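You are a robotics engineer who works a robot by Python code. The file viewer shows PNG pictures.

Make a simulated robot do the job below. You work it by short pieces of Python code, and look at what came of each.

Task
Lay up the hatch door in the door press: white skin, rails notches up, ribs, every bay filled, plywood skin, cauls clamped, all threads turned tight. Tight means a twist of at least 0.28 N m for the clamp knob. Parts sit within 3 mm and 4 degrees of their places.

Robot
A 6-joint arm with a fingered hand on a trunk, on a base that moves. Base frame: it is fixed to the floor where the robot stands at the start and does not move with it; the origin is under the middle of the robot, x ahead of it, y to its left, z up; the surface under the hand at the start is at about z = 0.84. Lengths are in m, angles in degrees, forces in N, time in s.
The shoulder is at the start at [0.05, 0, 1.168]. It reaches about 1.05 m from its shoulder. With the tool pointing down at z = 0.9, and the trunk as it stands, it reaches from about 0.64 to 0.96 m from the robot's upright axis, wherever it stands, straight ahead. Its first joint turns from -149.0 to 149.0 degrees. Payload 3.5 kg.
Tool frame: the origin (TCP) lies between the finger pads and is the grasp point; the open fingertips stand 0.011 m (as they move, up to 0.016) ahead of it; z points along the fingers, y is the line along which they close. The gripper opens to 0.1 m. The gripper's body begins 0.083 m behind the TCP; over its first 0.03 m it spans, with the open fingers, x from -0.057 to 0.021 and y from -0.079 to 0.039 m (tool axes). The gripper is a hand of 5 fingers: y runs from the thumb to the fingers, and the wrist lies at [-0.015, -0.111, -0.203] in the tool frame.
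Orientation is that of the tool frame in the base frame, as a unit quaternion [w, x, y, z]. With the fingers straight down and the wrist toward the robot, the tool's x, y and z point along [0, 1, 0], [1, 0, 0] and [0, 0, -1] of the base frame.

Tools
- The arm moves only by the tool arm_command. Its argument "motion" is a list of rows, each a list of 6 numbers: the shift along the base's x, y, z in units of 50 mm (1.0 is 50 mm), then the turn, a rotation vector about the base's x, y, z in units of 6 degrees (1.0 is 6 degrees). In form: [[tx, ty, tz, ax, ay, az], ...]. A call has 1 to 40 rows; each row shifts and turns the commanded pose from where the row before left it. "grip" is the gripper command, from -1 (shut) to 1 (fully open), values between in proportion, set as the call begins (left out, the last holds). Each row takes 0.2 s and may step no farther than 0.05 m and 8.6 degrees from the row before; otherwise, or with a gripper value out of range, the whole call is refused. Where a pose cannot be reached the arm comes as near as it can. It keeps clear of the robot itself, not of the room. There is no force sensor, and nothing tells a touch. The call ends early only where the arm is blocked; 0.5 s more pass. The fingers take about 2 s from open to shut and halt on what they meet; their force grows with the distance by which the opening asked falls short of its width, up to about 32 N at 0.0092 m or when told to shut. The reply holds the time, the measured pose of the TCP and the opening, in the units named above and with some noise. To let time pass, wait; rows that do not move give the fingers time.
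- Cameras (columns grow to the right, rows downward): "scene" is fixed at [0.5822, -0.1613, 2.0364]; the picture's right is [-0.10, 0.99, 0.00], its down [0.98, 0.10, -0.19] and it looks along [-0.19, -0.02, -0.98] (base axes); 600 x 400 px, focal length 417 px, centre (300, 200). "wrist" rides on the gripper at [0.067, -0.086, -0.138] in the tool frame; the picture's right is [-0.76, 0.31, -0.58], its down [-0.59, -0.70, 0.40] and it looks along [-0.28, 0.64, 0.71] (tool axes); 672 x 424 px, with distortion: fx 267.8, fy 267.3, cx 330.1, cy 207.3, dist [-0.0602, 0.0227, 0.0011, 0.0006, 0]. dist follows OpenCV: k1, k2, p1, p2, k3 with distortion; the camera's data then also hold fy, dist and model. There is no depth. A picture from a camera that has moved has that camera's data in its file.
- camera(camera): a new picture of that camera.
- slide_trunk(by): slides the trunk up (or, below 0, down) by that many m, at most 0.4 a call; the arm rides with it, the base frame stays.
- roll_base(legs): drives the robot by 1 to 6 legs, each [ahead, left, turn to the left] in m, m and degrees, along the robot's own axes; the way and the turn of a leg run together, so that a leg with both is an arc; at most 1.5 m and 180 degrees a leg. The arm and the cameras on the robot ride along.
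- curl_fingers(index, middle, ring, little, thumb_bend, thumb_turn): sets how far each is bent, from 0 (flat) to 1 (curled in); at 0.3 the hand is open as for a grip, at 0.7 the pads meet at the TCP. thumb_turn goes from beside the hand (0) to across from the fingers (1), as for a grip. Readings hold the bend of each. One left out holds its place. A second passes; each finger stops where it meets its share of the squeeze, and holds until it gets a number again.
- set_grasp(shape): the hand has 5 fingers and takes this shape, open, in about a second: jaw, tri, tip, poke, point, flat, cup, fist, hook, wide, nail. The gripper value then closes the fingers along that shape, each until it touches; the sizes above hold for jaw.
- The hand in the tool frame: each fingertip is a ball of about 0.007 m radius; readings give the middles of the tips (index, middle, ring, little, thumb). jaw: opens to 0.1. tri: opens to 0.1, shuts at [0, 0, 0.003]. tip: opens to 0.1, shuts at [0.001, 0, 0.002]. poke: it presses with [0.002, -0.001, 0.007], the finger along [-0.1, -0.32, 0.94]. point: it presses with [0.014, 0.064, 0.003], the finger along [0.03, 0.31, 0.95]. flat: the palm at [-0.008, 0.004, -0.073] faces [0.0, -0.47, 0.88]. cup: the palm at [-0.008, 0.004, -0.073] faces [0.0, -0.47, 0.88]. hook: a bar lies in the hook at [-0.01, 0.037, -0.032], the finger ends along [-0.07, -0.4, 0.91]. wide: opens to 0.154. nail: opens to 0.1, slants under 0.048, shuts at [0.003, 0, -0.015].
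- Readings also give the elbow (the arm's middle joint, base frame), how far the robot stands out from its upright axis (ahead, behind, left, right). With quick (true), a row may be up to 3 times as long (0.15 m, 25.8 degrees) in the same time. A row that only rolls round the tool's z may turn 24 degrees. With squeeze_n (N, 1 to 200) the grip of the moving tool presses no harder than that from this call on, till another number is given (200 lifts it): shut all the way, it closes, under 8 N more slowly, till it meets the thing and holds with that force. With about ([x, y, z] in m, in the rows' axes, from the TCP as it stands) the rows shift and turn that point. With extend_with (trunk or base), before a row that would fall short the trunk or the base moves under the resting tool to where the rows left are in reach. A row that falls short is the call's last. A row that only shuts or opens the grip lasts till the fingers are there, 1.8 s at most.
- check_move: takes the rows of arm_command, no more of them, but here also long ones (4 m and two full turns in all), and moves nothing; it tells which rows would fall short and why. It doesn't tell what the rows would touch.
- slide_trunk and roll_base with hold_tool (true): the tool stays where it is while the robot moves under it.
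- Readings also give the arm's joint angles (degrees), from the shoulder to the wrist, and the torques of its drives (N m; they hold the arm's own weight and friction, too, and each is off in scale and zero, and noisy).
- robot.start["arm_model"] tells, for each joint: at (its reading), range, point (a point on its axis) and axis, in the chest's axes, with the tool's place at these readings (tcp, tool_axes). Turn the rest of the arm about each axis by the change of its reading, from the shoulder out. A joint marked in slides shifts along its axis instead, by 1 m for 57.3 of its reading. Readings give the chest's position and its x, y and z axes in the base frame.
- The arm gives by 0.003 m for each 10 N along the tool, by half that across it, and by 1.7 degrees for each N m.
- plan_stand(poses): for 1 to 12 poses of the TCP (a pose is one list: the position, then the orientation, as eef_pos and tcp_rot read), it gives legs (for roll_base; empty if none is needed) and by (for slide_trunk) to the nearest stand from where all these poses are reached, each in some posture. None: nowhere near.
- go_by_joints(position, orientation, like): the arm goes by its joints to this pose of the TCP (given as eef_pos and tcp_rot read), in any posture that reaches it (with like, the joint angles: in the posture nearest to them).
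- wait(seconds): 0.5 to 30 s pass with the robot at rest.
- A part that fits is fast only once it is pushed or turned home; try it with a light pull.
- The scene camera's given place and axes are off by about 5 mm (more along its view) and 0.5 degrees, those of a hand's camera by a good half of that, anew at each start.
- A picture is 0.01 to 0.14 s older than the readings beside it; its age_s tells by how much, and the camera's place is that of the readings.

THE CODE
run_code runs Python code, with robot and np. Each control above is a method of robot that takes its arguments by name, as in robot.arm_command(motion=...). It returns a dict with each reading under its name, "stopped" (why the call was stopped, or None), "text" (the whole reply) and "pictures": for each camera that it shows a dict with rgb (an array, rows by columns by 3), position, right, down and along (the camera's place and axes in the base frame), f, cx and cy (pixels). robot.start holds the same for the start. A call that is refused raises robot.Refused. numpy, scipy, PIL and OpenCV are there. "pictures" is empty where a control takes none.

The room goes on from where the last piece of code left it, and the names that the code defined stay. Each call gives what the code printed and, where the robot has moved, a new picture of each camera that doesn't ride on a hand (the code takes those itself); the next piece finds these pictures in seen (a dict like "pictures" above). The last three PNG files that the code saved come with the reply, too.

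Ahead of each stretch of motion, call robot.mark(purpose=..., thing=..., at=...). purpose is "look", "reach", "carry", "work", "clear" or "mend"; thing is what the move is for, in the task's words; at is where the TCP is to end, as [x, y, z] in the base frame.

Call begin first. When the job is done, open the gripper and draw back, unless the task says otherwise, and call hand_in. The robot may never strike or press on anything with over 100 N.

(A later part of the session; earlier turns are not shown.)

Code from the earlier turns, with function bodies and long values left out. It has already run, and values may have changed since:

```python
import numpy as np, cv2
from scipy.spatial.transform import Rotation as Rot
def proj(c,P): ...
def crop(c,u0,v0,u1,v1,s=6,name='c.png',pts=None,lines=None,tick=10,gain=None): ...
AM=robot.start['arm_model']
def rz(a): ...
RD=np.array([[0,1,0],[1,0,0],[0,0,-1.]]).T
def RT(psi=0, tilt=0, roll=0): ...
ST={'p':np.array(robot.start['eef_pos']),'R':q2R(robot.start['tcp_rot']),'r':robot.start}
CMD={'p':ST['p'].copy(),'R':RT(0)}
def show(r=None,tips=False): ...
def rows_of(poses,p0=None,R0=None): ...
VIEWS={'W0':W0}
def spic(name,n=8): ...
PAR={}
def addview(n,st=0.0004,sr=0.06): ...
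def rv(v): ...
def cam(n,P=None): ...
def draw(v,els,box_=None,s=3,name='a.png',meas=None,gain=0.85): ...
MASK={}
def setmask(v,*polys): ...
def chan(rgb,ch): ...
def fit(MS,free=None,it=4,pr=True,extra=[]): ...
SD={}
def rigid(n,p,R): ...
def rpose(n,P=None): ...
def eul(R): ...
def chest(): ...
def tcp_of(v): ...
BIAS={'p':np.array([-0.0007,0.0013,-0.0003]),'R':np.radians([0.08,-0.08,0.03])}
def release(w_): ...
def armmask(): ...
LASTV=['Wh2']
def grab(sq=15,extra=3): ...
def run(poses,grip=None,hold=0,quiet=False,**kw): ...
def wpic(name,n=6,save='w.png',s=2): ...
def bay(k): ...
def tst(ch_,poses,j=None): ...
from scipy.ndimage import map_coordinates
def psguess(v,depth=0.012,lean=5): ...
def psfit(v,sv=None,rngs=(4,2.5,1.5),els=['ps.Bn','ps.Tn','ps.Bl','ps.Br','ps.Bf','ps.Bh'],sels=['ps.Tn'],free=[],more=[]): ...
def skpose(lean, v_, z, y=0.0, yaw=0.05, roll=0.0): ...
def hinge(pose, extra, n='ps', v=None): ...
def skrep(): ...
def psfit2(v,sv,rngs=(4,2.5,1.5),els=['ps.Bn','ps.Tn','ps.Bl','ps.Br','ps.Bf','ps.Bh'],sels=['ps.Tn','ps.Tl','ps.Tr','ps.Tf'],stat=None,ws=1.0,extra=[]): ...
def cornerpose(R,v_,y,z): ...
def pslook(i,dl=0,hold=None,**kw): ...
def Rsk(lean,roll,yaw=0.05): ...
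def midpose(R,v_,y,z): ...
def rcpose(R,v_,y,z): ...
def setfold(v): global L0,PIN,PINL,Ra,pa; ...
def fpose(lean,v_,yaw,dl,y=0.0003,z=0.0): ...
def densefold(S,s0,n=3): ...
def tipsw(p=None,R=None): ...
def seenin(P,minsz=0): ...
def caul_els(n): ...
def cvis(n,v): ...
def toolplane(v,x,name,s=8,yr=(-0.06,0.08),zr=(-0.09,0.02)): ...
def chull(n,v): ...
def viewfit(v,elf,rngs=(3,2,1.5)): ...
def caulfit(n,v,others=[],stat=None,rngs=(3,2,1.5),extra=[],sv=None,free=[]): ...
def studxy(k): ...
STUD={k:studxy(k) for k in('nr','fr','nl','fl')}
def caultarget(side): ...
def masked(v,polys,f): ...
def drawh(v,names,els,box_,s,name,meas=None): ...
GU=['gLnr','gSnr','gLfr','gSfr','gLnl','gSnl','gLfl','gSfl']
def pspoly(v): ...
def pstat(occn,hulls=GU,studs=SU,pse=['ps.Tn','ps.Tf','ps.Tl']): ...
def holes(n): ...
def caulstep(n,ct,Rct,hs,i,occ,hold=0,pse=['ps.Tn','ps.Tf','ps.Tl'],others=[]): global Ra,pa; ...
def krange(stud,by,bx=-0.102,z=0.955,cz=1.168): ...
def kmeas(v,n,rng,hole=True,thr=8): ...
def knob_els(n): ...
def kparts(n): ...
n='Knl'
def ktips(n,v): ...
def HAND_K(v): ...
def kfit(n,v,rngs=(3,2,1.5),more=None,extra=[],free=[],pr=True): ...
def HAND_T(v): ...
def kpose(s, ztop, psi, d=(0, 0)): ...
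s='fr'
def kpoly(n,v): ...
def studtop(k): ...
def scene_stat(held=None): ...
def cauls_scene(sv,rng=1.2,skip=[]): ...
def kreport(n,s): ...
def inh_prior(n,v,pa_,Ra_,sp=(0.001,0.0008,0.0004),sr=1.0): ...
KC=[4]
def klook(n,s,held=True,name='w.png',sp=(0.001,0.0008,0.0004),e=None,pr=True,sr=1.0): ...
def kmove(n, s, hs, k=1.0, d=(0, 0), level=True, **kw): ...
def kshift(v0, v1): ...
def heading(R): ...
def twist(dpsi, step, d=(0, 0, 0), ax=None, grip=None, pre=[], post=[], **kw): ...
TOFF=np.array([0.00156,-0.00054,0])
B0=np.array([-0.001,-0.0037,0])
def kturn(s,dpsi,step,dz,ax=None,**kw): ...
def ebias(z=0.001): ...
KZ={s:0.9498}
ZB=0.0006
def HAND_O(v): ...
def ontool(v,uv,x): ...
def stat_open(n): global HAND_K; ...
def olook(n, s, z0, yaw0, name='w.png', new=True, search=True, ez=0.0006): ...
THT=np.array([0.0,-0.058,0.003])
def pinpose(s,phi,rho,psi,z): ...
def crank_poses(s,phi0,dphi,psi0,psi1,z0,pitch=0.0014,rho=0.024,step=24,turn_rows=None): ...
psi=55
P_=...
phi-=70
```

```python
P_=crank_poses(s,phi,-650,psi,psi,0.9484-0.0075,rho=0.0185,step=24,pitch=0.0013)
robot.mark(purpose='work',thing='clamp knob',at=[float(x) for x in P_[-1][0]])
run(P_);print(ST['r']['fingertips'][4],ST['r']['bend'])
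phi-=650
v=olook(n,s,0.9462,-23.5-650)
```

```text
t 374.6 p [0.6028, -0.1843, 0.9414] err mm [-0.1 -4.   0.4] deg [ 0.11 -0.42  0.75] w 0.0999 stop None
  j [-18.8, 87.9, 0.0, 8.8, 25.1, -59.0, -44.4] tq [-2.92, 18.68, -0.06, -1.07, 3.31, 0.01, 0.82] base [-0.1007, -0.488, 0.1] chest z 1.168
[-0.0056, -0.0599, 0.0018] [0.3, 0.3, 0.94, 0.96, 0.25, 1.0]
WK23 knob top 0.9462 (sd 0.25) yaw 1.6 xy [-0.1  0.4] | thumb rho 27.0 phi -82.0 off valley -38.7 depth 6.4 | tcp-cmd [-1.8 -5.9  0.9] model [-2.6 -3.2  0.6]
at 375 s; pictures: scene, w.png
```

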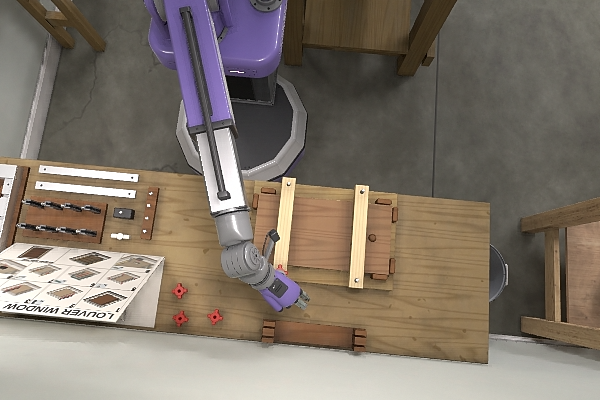

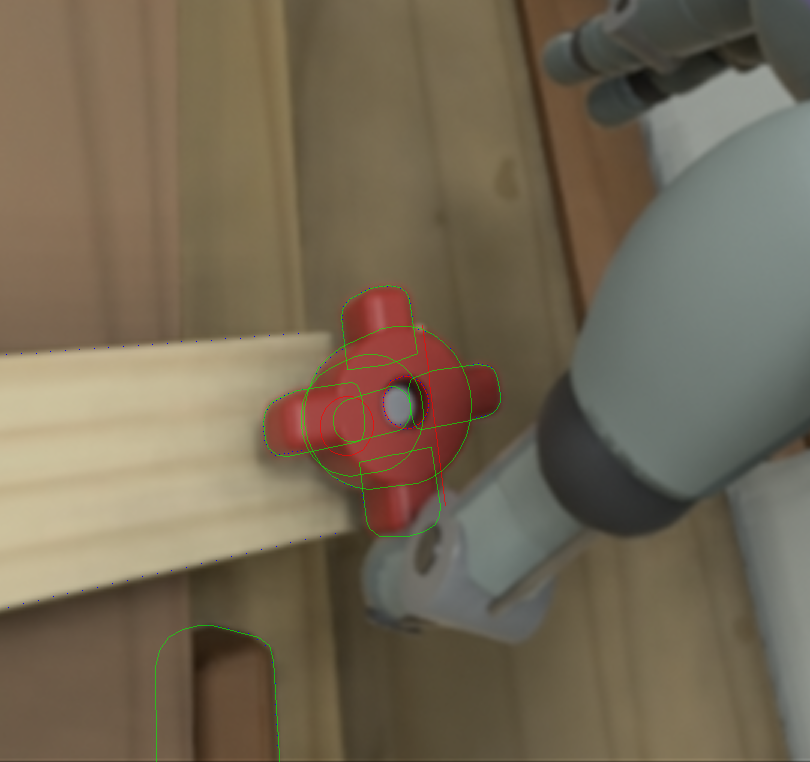

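```python
def fkall(j):
    R=np.eye(3);t=np.zeros(3);o=[]
    for i in range(7):
        ax=np.array(AM['axis'][i]);p=np.array(AM['point'][i]);d=j[i]-AM['at'][i]
        if np.linalg.norm(ax)<.5: o.append(None);continue
        ax=ax/np.linalg.norm(ax);a_,p_=R@ax,R@p+t
        if AM['slides'][i]: Ri=np.eye(3);ti=ax*d/57.3
        else: Ri=Rot.from_rotvec(ax*np.radians(d)).as_matrix();ti=p-Ri@p
        t=R@ti+t;R=R@Ri;o.append((a_,p_,R.copy()))
    return o,R@np.array(AM['tcp'])+t,R@np.array(AM['tool_axes']).T
IDX=[0,1,3,4,5,6];Z_=np.array([0,0,1.])
def gfeat(j,i):
    o,tp,Rt=fkall(j);a,p,_=o[i]
    if i==0: return np.array([1.])
    if i==3: return np.array([1.,a[2]])
    f=[1.]+[a@np.cross(Rt[:,k],Z_) for k in range(3)]
    if i<=5: f+=[a@np.cross(o[6][0],Z_)] if 0 else []
    if i<=4: f+=[a@np.cross(o[5][0],Z_)]
    if i==1: f+=[a@np.cross(o[3][0],Z_),a@np.cross(o[3][0],Z_)*j[3]/57.3,o[3][0][2]]
    return np.array(f)
seenj=set();DJ=[];DT=[]
for vv,c in VIEWS.items():
    if 'rd' not in c: continue
    r=c['rd'];key=tuple(r['joint angles'])
    if key in seenj or (vv.startswith('WK') and vv[2:].isdigit() and int(vv[2:])>=9 and vv!='WK20'): continue
    seenj.add(key);DJ.append(r['joint angles']);DT.append(r['joint torques'])
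DJ=np.array(DJ);DT=np.array(DT);GM={};print(len(DJ))
for i in IDX:
    A=np.array([gfeat(j,i) for j in DJ]);y=DT[:,i];w=np.ones(len(y))
    for it in range(12):
        x=np.linalg.lstsq(A*w[:,None],y*w,rcond=1e-6)[0];r=y-A@x;sg=1.48*np.median(np.abs(r));w=1/np.sqrt(1+(r/sg/1.5)**2)**2
    GM[i]=(x,sg);print(i,np.round(x,3),'sigma %.3f'%sg)
def wrench(r=None,at=None,tq=None,pr=True):
    # load that the hand puts on the thing, about the point at (tool frame); base axes
    r=r or ST['r'];j=np.array(r['joint angles']);o,tp,Rt=fkall(j);c=tp+Rt@(np.array([0,-0.0033,0.0035]) if at is None else at)
    tq=np.array(r['joint torques']) if tq is None else tq
    res=np.array([tq[i]-gfeat(j,i)@GM[i][0] for i in IDX]);J=np.array([np.r_[o[i][0],0,0,0] if i==3 else np.r_[np.cross(o[i][0],c-o[i][1]),o[i][0]] for i in IDX])
    sg=np.array([GM[i][1] for i in IDX])*1.2;Hh=(J/sg[:,None]).T@(J/sg[:,None])+np.diag([1/20**2]*3+[1/0.15**2]*2+[1/3**2]);C=np.linalg.inv(Hh);w=C@(J/sg[:,None]).T@(res/sg)
    if pr: print('  F',np.round(w[:3],1),'M',np.round(w[3:],2),'twist cw %.2f +- %.2f'%(-w[5],np.sqrt(C[5,5])),'res',np.round(res,2))
    return w
for vv in('WK4','WK8','WK9','WK10','WK11','WK12','WK20','WK21','WK22','WK23'):
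    if vv in VIEWS: print(vv,end='');wrench(VIEWS[vv]['rd'],at=None if int(vv[2:])<20 else THT)
```

```text
126
0 [2.359] sigma 0.267
1 [-8.506  0.065  1.034  4.986 -2.028 23.395 31.75   1.145] sigma 0.613
3 [ 0.087 20.005] sigma 0.291
4 [0.218 0.062 1.113 1.342 0.054] sigma 0.101
5 [-0.044  0.062  0.997  1.428] sigma 0.106
6 [-0.144  0.152 -0.315  0.237] sigma 0.051
WK4  F [-0.4  0.8 -0.5] M [-0.    0.01 -0.1 ] twist cw 0.10 +- 0.09 res [-0.5  -0.39 -0.13  0.15  0.07  0.07]
WK8  F [ 0.3 -0.1  0.2] M [-0.01  0.05  0.03] twist cw -0.03 +- 0.09 res [ 0.1  -0.    0.34  0.   -0.05 -0.  ]
WK9  F [-1.8 -0.5 -1.9] M [-0.13  0.14  0.11] twist cw -0.11 +- 0.09 res [-0.4  -2.03 -1.66 -0.26 -0.59  0.11]
WK10  F [-2.4  0.3 -2.5] M [0.08 0.31 0.1 ] twist cw -0.10 +- 0.10 res [-0.69 -2.25 -1.86  0.19 -1.17  0.18]
WK11  F [0.1 0.7 2.3] M [-0.13 -0.06 -0.11] twist cw 0.11 +- 0.10 res [-0.54  1.27  0.36 -0.3   0.19  0.07]
WK12  F [-1.1  0.   3. ] M [-0.07  0.13 -0.08] twist cw 0.08 +- 0.09 res [-0.24  1.45 -0.82 -0.17 -0.62 -0.04]
WK20  F [-0.3  0.6  0.7] M [-0.05 -0.02 -0.06] twist cw 0.06 +- 0.09 res [-0.48  0.35  0.07  0.01 -0.05  0.04]
WK21  F [-1.7  1.1  0. ] M [-0.    0.16 -0.03] twist cw 0.03 +- 0.09 res [-1.03 -0.28 -1.11  0.39 -0.52  0.28]
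WK22  F [-0.6  2.7 -1.1] M [ 0.04 -0.09 -0.14] twist cw 0.14 +- 0.09 res [-1.63 -0.72  0.36  0.55  0.22  0.25]
WK23  F [-3.4  8.1 -1.7] M [0.34 0.28 0.02] twist cw -0.02 +- 0.09 res [-5.28 -1.87 -0.42  2.42 -0.63  0.87]
at 375 s; pictures: none, as the robot has not moved
```

```python
def pinchpose(s,psi,ztop,ax=(0.0,-0.0028,0)):
    R=rv(-BIAS['R'])@RT(psi);return np.r_[STUD[s][:2],ztop-0.0035]-B0-[0,0,ZB]-R@(np.array(ax)+TOFF),R
KZ[s]=0.9462;psi=46.6
pg,Rg=pinchpose(s,psi,KZ[s])
robot.mark(purpose='reach',thing='clamp knob',at=[float(x) for x in pg])
run([pinpose(s,phi,0.027,54,KZ[s]-0.007),pinpose(s,phi-14,0.036,52,KZ[s]-0.007),pinpose(s,phi-29,0.046,49,KZ[s]-0.007),(pg,Rg)],quiet=True)
grab(25,extra=1);show();wrench()
pa=np.array([0,-0.003,-0.0035]);Ra=RD.T@rz(-45)
v=klook(n,s,e=ebias(),sp=(0.001,0.001,0.0006),sr=1)
```

```text
grab t 380.7 w 0.0179 tips [[0.0084, 0.0215, 0.003], [-0.0091, 0.0075, 0.0061], [0.0073, -0.0206, 0.002]] bend [0.6, 0.67, 0.99, 1.0, 0.59, 0.97]
t 380.7 p [0.5722, -0.2082, 0.9425] err mm [-0.5 -0.8  0.4] deg [-0.07 -0.5   0.01] w 0.0179 stop None
  j [-18.7, 87.9, 0.0, 6.1, 20.1, -55.4, -34.6] tq [1.65, 16.75, -0.01, -1.2, 0.75, 0.27, 0.09] base [-0.1006, -0.488, 0.1] chest z 1.1676
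  F [-1.1  0.9 -3.5] M [-0.01  0.03 -0.14] twist cw 0.14 +- 0.11 res [-0.71 -2.41 -0.55  0.01 -0.49  0.14]
n 353 med|r| 0.185 out 0.017
Knl [ 0.568  -0.2118  0.9464] rpy [ 0.24  1.18 -5.09] | in hand [ 0.3 -4.  -3. ] [  0.23   1.62 -51.48] view [-0.4  1.4  0.4] sd [0.43 0.13 0.53] [0.7 0.7 0.9]
  knob bottom - stud top [ -0.7   0.7 -17.2] top [-0.2  0.6  4.5] rpy [ 0.24  1.18 -5.09]
tips rel knob (tool x,y, down) [[8.1, 25.5, 6.0], [-9.5, 11.6, 9.0], [7.0, -16.6, 5.2]] lobe angle to pinch 38.5
  tcp-cmd [-1.6 -1.7  1.3]
at 381 s; pictures: scene, w.png
```

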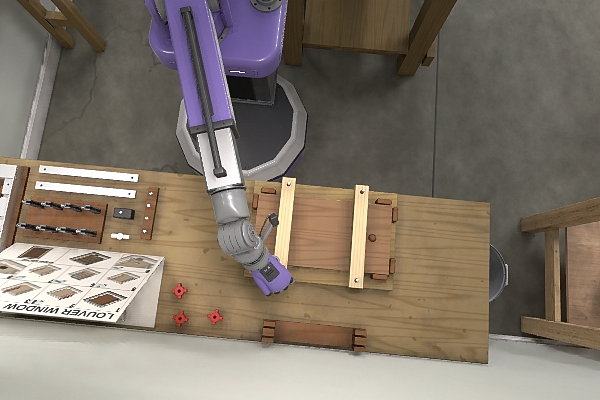

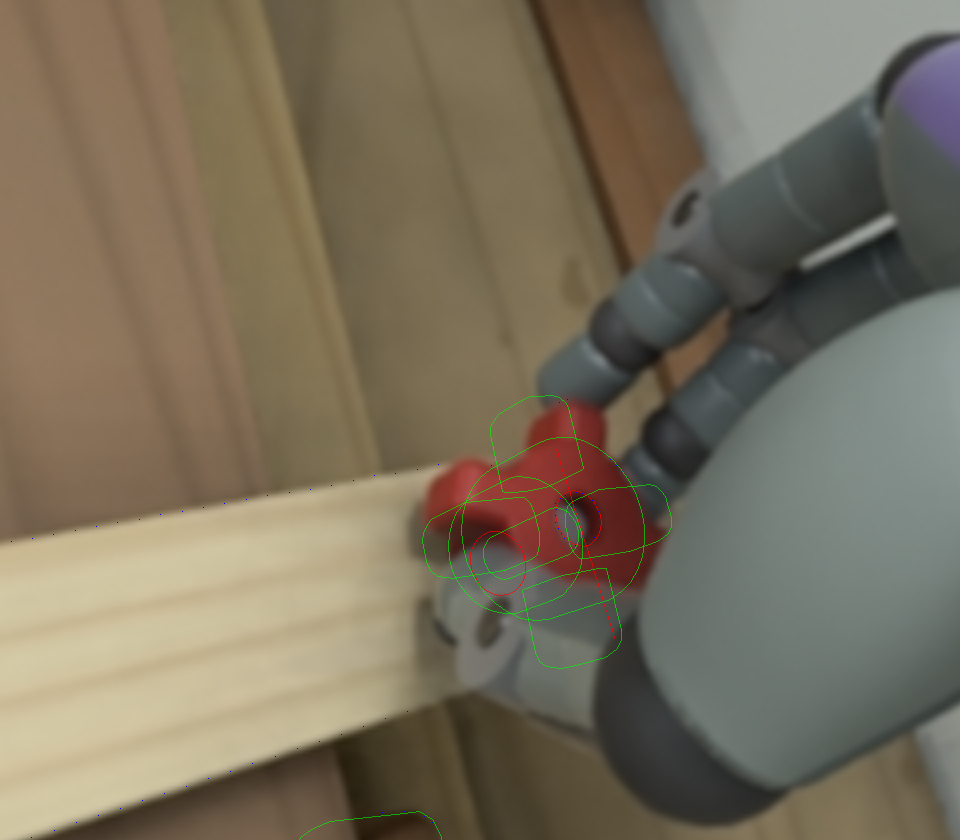

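```python
def ksearch(n,s,v,z0,yaw0):
    best=None;c=cam(v);red=np.clip(chan(c['rgb'],'R')-35,0,40)*(MASK[v]==0)
    for a in np.arange(-44,45,3):
        f=lambda L:map_coordinates(red,proj(c,np.r_[STUD[s][:2],z0]+np.array(L)).T[::-1],order=1).sum()
        sc=f([rz(yaw0+a+90*i)@[r,w,-0.001] for i in range(4) for r in(0.015,0.017,0.019) for w in(-0.002,0.002)])-f([rz(yaw0+a+90*i+45)@[r,w,-0.001] for i in range(4) for r in(0.017,0.019) for w in(-0.003,0,0.003)])
        if best is None or sc>best[0]: best=(sc,a)
    rigid(n,np.r_[STUD[s][:2],z0],rz(yaw0+best[1]))
KY={}
def glook(n,s,z0,yaw0,name='w.png',new=True,ez=0.0006):
    # pinched knob on its stud: height and angle
    if new: KC[0]+=1
    v='WK%d'%KC[0]
    if new: wpic(v,save=None)
    addview(v,0.002,0.15);setmask(v,HAND_T(v));t,R=tcp_of(v)
    for k in range(3): PAR[v+'_t%d'%k]=0.5*(CMD['p']+ebias(ez)-t)[k]
    rigid(n,np.r_[STUD[s][:2],z0],rz(yaw0))
    for rng in(4,3,2): fit(scene_stat(None)(v,rng),[v+'_*'],pr=False,it=3)
    ksearch(n,s,v,z0,yaw0)
    ex=[lambda P:np.r_[(P[n+'_p0']-STUD[s][0])/0.0002,(P[n+'_p1']-STUD[s][1])/0.0002,P[n+'_q0']/0.005,P[n+'_q1']/0.005]]
    m=kfit(n,v,rngs=(3,2,1.5),more=scene_stat(None),extra=ex,pr=False);p,Rn=rpose(n);t,R=tcp_of(v);LASTV[0]=v
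    y=eul(Rn)[2];KY[s]=yaw0+(y-yaw0+180)%360-180
    print(v,'knob top %.4f (sd %.2f) yaw %.1f hand %.1f'%(p[2],SD[n+'_p2']*1e3,KY[s],heading(R)),'| tcp-cmd',np.round((t-CMD['p'])*1e3,1),'model',np.round(ebias(ez)*1e3,1),'w',ST['r']['gripper_width']);ktips(n,v)
    drawh(v,kparts(n)+GU+['tip'+k for k in STUD],[n+'.h']+cvis('C1',v)+cvis('C2',v),(220,160,400,340),5,name,meas=m);return v
glook(n,s,0.9462,-25,name='a.png',new=False)
robot.mark(purpose='work',thing='clamp knob',at=[float(STUD[s][0]),float(STUD[s][1]),0.942])
kturn(s,-30,10,0.0002);wrench()
v=glook(n,s,0.9462,KY[s]-20)
```

```text
WK24 knob top 0.9461 (sd 0.25) yaw -28.2 hand 46.4 | tcp-cmd [-1.7 -1.8  1.3] model [-2.5 -3.   0.6] w 0.0179
tips rel knob (tool x,y, down) [[8.3, 25.4, 5.6], [-9.2, 11.4, 8.7], [7.2, -16.7, 4.9]] lobe angle to pinch 15.4
  axis trim [0.1 0.2 0.2]
t 381.9 p [0.5727, -0.2103, 0.9425] err mm [-0.4 -1.1  0.2] deg [-0.09 -0.65  0.69] w 0.0161 stop None
  j [-24.0, 87.8, 0.0, 5.0, -5.6, -50.4, 9.1] tq [2.28, 17.27, 0.04, -1.65, 0.03, 0.21, -0.04] base [-0.1007, -0.4879, 0.1] chest z 1.1676
  F [-1.2 -0.3 -2.4] M [-0.1   0.09 -0.11] twist cw 0.11 +- 0.11 res [-0.08 -1.42 -0.96 -0.06 -0.76  0.01]
WK25 knob top 0.9457 (sd 0.23) yaw -52.6 hand 16.9 | tcp-cmd [-1.7 -0.6  1.5] model [-2.  -2.4  0.6] w 0.0161
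tips rel knob (tool x,y, down) [[9.6, 25.0, 4.7], [-7.0, 12.8, 8.7], [5.8, -16.7, 5.6]] lobe angle to pinch 20.5
at 382 s; pictures: scene, a.png, w.png
```

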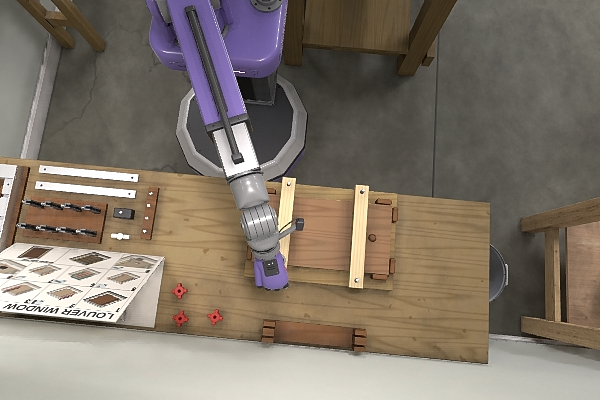

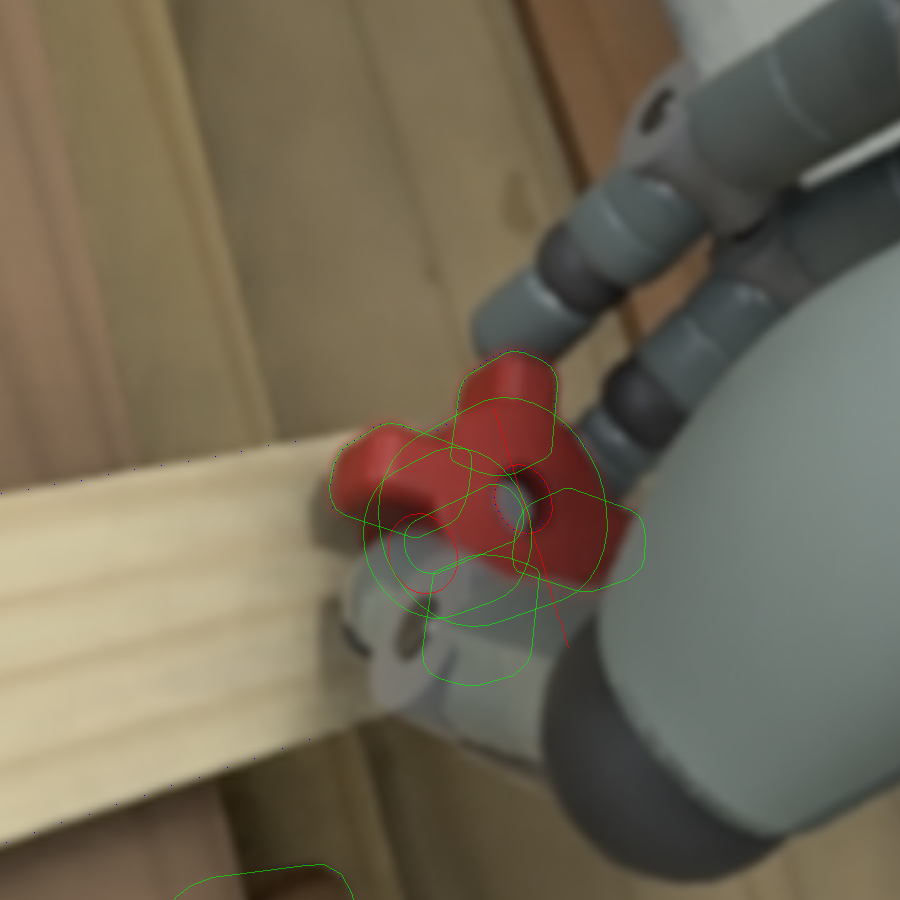

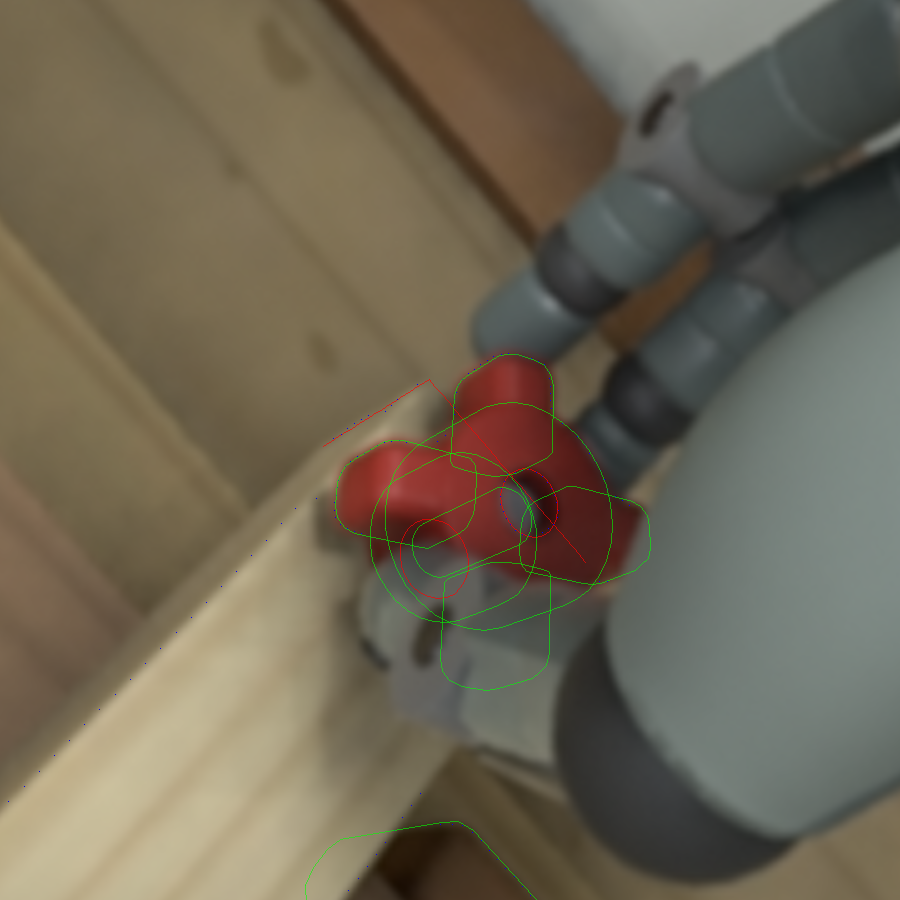

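```python
def lagnow(s): return (KY[s]-heading(tcp_of(LASTV[0])[1]))
l0=lagnow(s)
for i in range(3):
    kturn(s,-36,12,0.0,quiet=True);w=wrench();v=glook(n,s,0.9455,KY[s]-26);print('  lag',round(lagnow(s)-l0,1))
    if -w[5]>0.3 or lagnow(s)-l0>7: break
show(tips=True)
```

```text
axis trim [0. 0. 0.]
  F [-3.3 -1.3 -1.7] M [-0.2   0.2  -0.29] twist cw 0.29 +- 0.10 res [ 0.04 -1.44 -3.16  0.18 -1.43 -0.09]
WK26 knob top 0.9454 (sd 0.27) yaw -80.7 hand -19.2 | tcp-cmd [0.4 0.  1.5] model [-1.  -2.   0.6] w 0.0149
tips rel knob (tool x,y, down) [[11.1, 25.0, 5.5], [-5.7, 14.9, 9.3], [4.5, -16.5, 4.1]] lobe angle to pinch 28.5
  lag 8.0
t 382.9 p [0.5723, -0.2123, 0.9427] err mm [ 0.3 -0.9  0.4] deg [-0.33 -0.45  0.48] w 0.0149 stop None
  j [-30.4, 87.9, 0.0, 6.3, -30.8, -64.8, 57.1] tq [2.4, 17.6, 0.02, -3.81, -0.46, -0.88, -0.14] base [-0.1007, -0.4879, 0.1] chest z 1.1675
  tips [[0.009, 0.0215, 0.0041], [-0.0078, 0.0114, 0.0078], [-0.0239, -0.0186, -0.0554], [-0.0321, -0.0169, -0.0622], [0.0024, -0.02, 0.0022]] bend [0.6, 0.64, 1.0, 1.0, 0.59, 1.0]
at 383 s; pictures: scene, w.png
```

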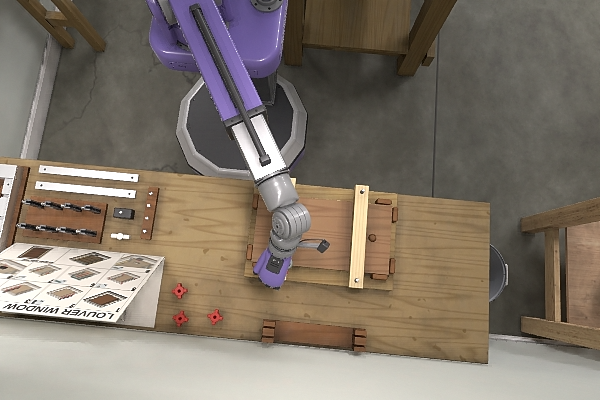

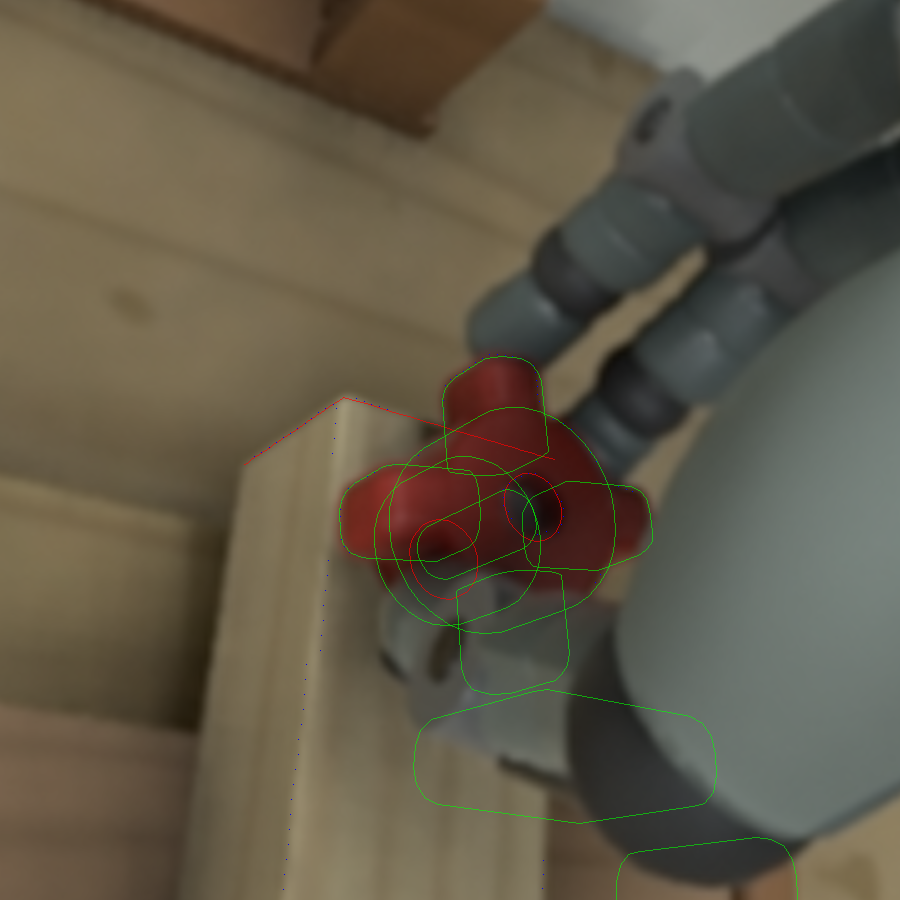

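```python
kturn(s,-20,7,0.0003,quiet=True);w=wrench();v=glook(n,s,0.9453,KY[s]-10);print('  lag',round(lagnow(s)-l0,1));show(tips=True)
```

```text
axis trim [0.  0.  0.3]
  F [-5.4 -0.4 -3.6] M [-0.12  0.38 -0.32] twist cw 0.32 +- 0.09 res [-0.76 -2.63 -4.17  1.12 -1.85 -0.23]
WK27 knob top 0.9445 (sd 0.32) yaw -102.1 hand -39.2 | tcp-cmd [ 0.8 -1.3 -0.3] model [-0.4 -2.2  0.6] w 0.0149
tips rel knob (tool x,y, down) [[10.3, 24.9, 5.9], [-6.4, 14.8, 9.8], [3.6, -17.0, 5.3]] lobe angle to pinch 27.1
  lag 6.5
t 384.3 p [0.5703, -0.2131, 0.9426] err mm [-0.7 -0.9  0. ] deg [-0.54 -0.56  0.37] w 0.0149 stop None
  j [-32.8, 88.0, 0.0, 8.0, -36.7, -77.4, 76.8] tq [1.6, 17.0, 0.08, -4.79, 0.24, -1.61, -0.28] base [-0.1007, -0.4879, 0.1] chest z 1.1669
  tips [[0.009, 0.0215, 0.0041], [-0.0078, 0.0114, 0.0078], [-0.0239, -0.0186, -0.0554], [-0.0321, -0.0169, -0.0622], [0.0023, -0.0203, 0.0029]] bend [0.59, 0.64, 1.0, 1.0, 0.6, 1.0]
at 384 s; pictures: scene, w.png
```

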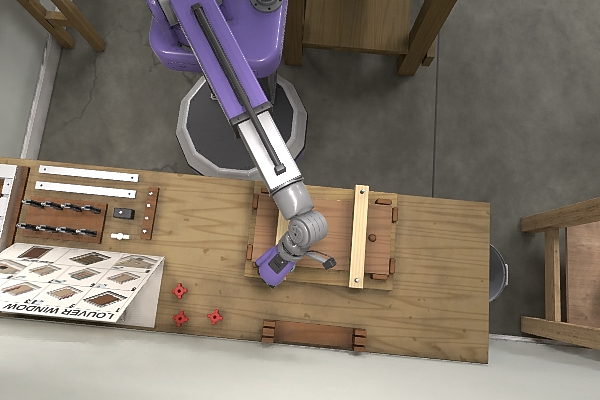

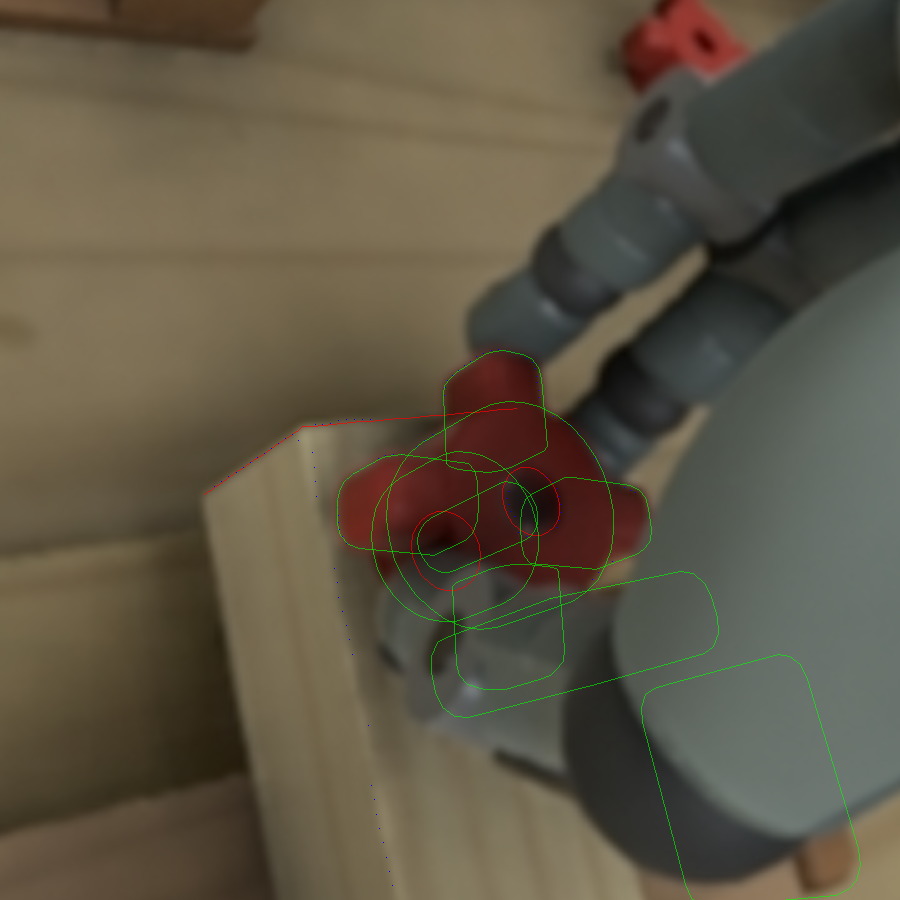

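```python
spic('SK27');crop(VIEWS['SK27'],240,160,340,300,s=7,name='s.png',tick=20)
drawh('WK27',GU,cvis('C1','WK27'),(0,0,672,424),2,'w.png')
```

```text
at 384 s; pictures: s.png, w.png
```

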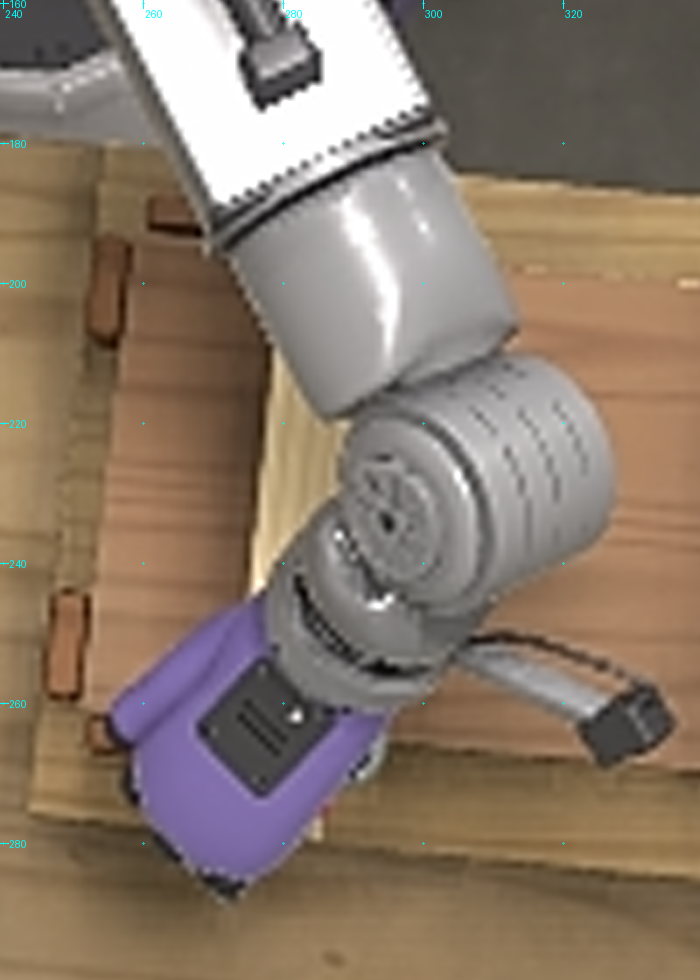

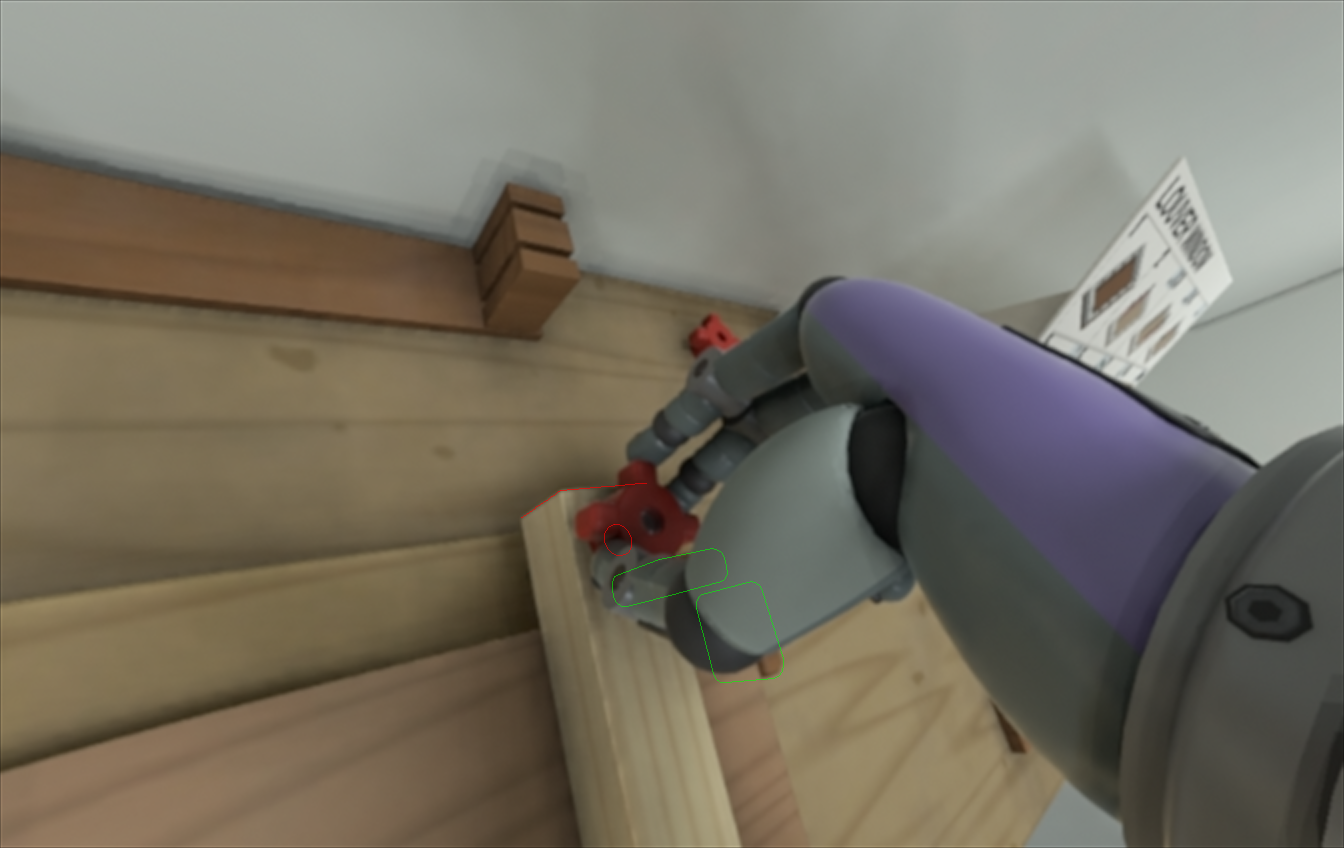

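```python
kturn(s,-25,8.4,0.0002,quiet=True);w=wrench();v=glook(n,s,0.9450,KY[s]-15);print('  lag',round(lagnow(s)-l0,1));show(tips=True)
```

```text
axis trim [0.  0.  0.2]
  F [-5.8  1.3 -1.2] M [-0.1   0.31 -0.34] twist cw 0.34 +- 0.09 res [-1.94 -1.63 -3.68  1.18 -1.55 -0.2 ]
WK28 knob top 0.9440 (sd 0.33) yaw -128.4 hand -64.4 | tcp-cmd [ 0.8 -3.1 -1.6] model [ 0.2 -2.5  0.6] w 0.0149
tips rel knob (tool x,y, down) [[9.4, 25.4, 6.4], [-7.5, 14.0, 9.7], [2.7, -16.4, 6.2]] lobe angle to pinch 26.0
  lag 5.5
t 385.5 p [0.5695, -0.214, 0.944] err mm [ 0.2 -1.4  1.2] deg [-0.72 -0.45  0.35] w 0.0149 stop None
  j [-33.8, 88.1, 0.0, 10.6, -37.6, -93.0, 97.6] tq [0.42, 18.98, 0.13, -4.26, 0.22, -1.67, -0.25] base [-0.1007, -0.488, 0.1] chest z 1.1669
  tips [[0.009, 0.0215, 0.0041], [-0.008, 0.01, 0.007], [-0.0239, -0.0186, -0.0554], [-0.0321, -0.0169, -0.0622], [0.0023, -0.0203, 0.0029]] bend [0.59, 0.64, 1.0, 1.0, 0.6, 1.0]
at 385 s; pictures: scene, w.png
```

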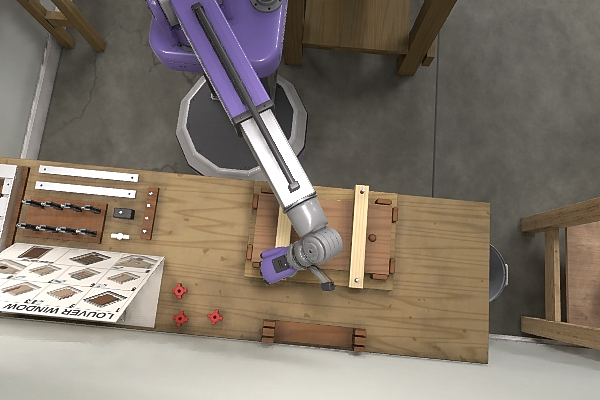

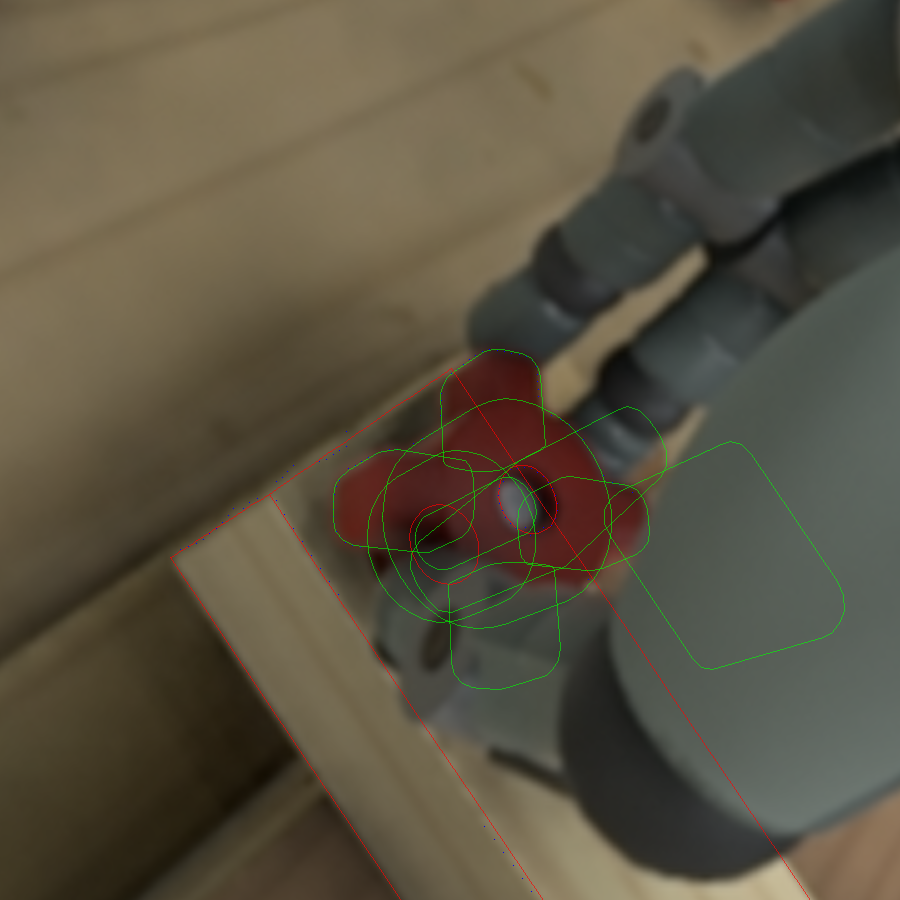

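```python
kturn(s,-28,9.4,0.0,quiet=True);w=wrench();v=glook(n,s,0.9450,KY[s]-20);print('  lag',round(lagnow(s)-l0,1));show(tips=True)
```

```text
axis trim [0. 0. 0.]
  F [-5.6  3.8 -0.7] M [ 0.17  0.39 -0.42] twist cw 0.42 +- 0.09 res [-3.02 -0.5  -2.42  1.9  -1.27 -0.22]
WK29 knob top 0.9441 (sd 0.33) yaw -157.4 hand -92.8 | tcp-cmd [ 0.5 -4.6 -1.9] model [ 0.6 -3.2  0.6] w 0.0148
tips rel knob (tool x,y, down) [[9.1, 25.5, 6.8], [-7.8, 14.1, 10.3], [4.4, -16.2, 6.4]] lobe angle to pinch 25.4
  lag 4.9
t 386.4 p [0.5668, -0.214, 0.9441] err mm [-0.7 -1.8  1.3] deg [-0.88 -0.26  0.29] w 0.0148 stop None
  j [-32.8, 88.3, 0.0, 13.7, -32.4, -108.8, 120.3] tq [-0.66, 21.36, -0.08, -2.93, 1.1, -1.77, -0.27] base [-0.1007, -0.488, 0.1] chest z 1.1669
  tips [[0.009, 0.0215, 0.0041], [-0.008, 0.01, 0.007], [-0.0239, -0.0186, -0.0554], [-0.0321, -0.0169, -0.0622], [0.0043, -0.0202, 0.0028]] bend [0.59, 0.64, 1.0, 1.0, 0.6, 1.0]
at 386 s; pictures: scene, w.png
```

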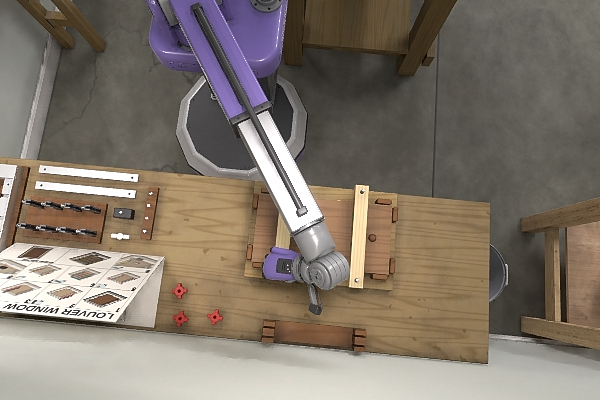

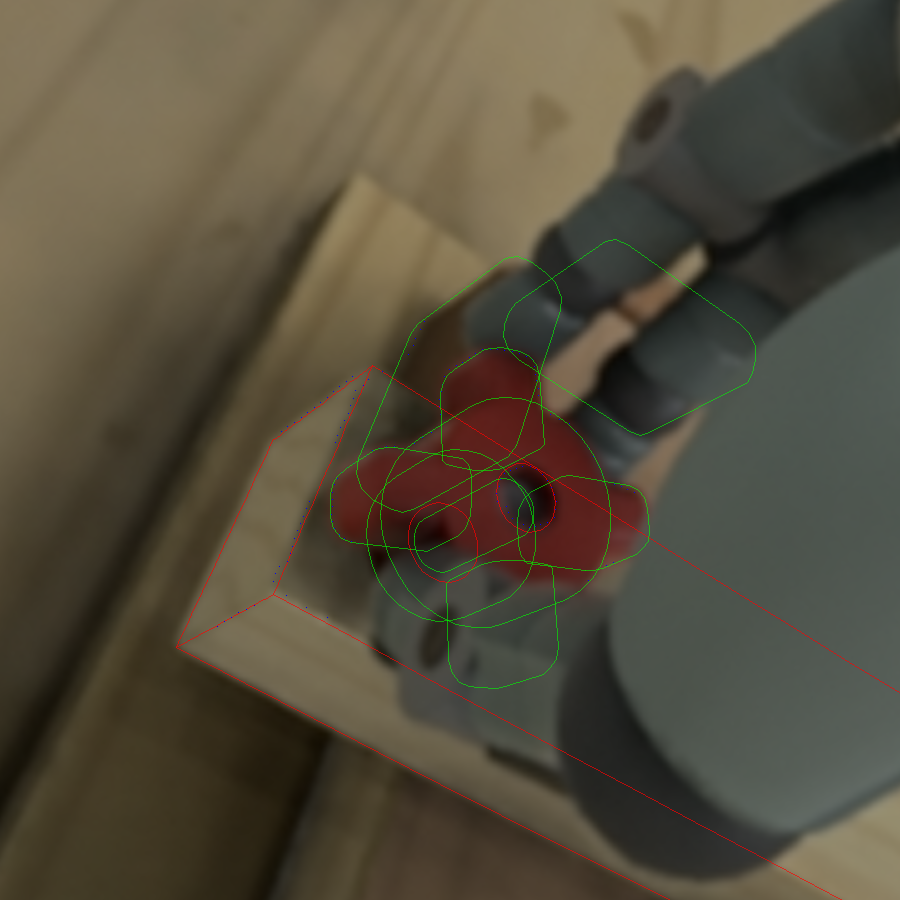

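```python
def cmdpsi(): return heading(rv(BIAS['R'])@CMD['R'])
def swing(s,psi1,ztop,step=22,ax1=(0,-0.0015,0)):
    # open hand: turn back about the stud to heading psi1
    p0,R0=CMD['p'].copy(),CMD['R'].copy();a0=cmdpsi();d=(psi1-a0)%360;p1,R1=pinchpose(s,psi1,ztop,ax1);ax=np.array(ax1)+TOFF
    return twist(d,step,d=(p1+rz(d)@R0@ax)-(p0+R0@ax),ax=ax,quiet=True)
robot.mark(purpose='reach',thing='clamp knob',at=[float(STUD[s][0]),float(STUD[s][1]),0.942])
release(0.050)
swing(s,KY[s]-27+270,0.9455);show();wrench()
v=glook(n,s,0.9455,KY[s]);spic('SK30');setmask('SK30',*armmask())
draw('SK30',['C1.t*','C1.h*'],(262,168,312,240),12,'s.png');drawh(v,GU,cvis('C1',v),(0,0,560,424),2,'a.png')
```

```text
t 388.8 w 0.0524
t 391.1 p [0.5691, -0.2087, 0.9413] err mm [-1.8 -1.9 -0.1] deg [-0.05 -0.06  0.55] w 0.0519 stop None
  j [-15.0, 88.0, 0.0, 9.6, 35.8, -77.0, -75.8] tq [2.56, 20.28, 0.11, -0.89, 1.32, 0.07, 0.04] base [-0.1007, -0.4879, 0.1] chest z 1.1685
  F [-0.3 -0.2  0.1] M [ 0.04  0.05 -0.07] twist cw 0.07 +- 0.09 res [ 0.2  -0.19 -0.28  0.07 -0.08  0.09]
WK30 knob top 0.9442 (sd 0.22) yaw -163.7 hand 85.7 | tcp-cmd [-2.9 -3.7 -0.6] model [-2.6 -4.1  0.6] w 0.0519
tips rel knob (tool x,y, down) [[10.5, 33.8, 7.2], [-7.6, 33.6, 8.3], [0.5, -30.9, 6.5]] lobe angle to pinch 20.6
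at 391 s; pictures: scene, w.png, s.png, a.png
```

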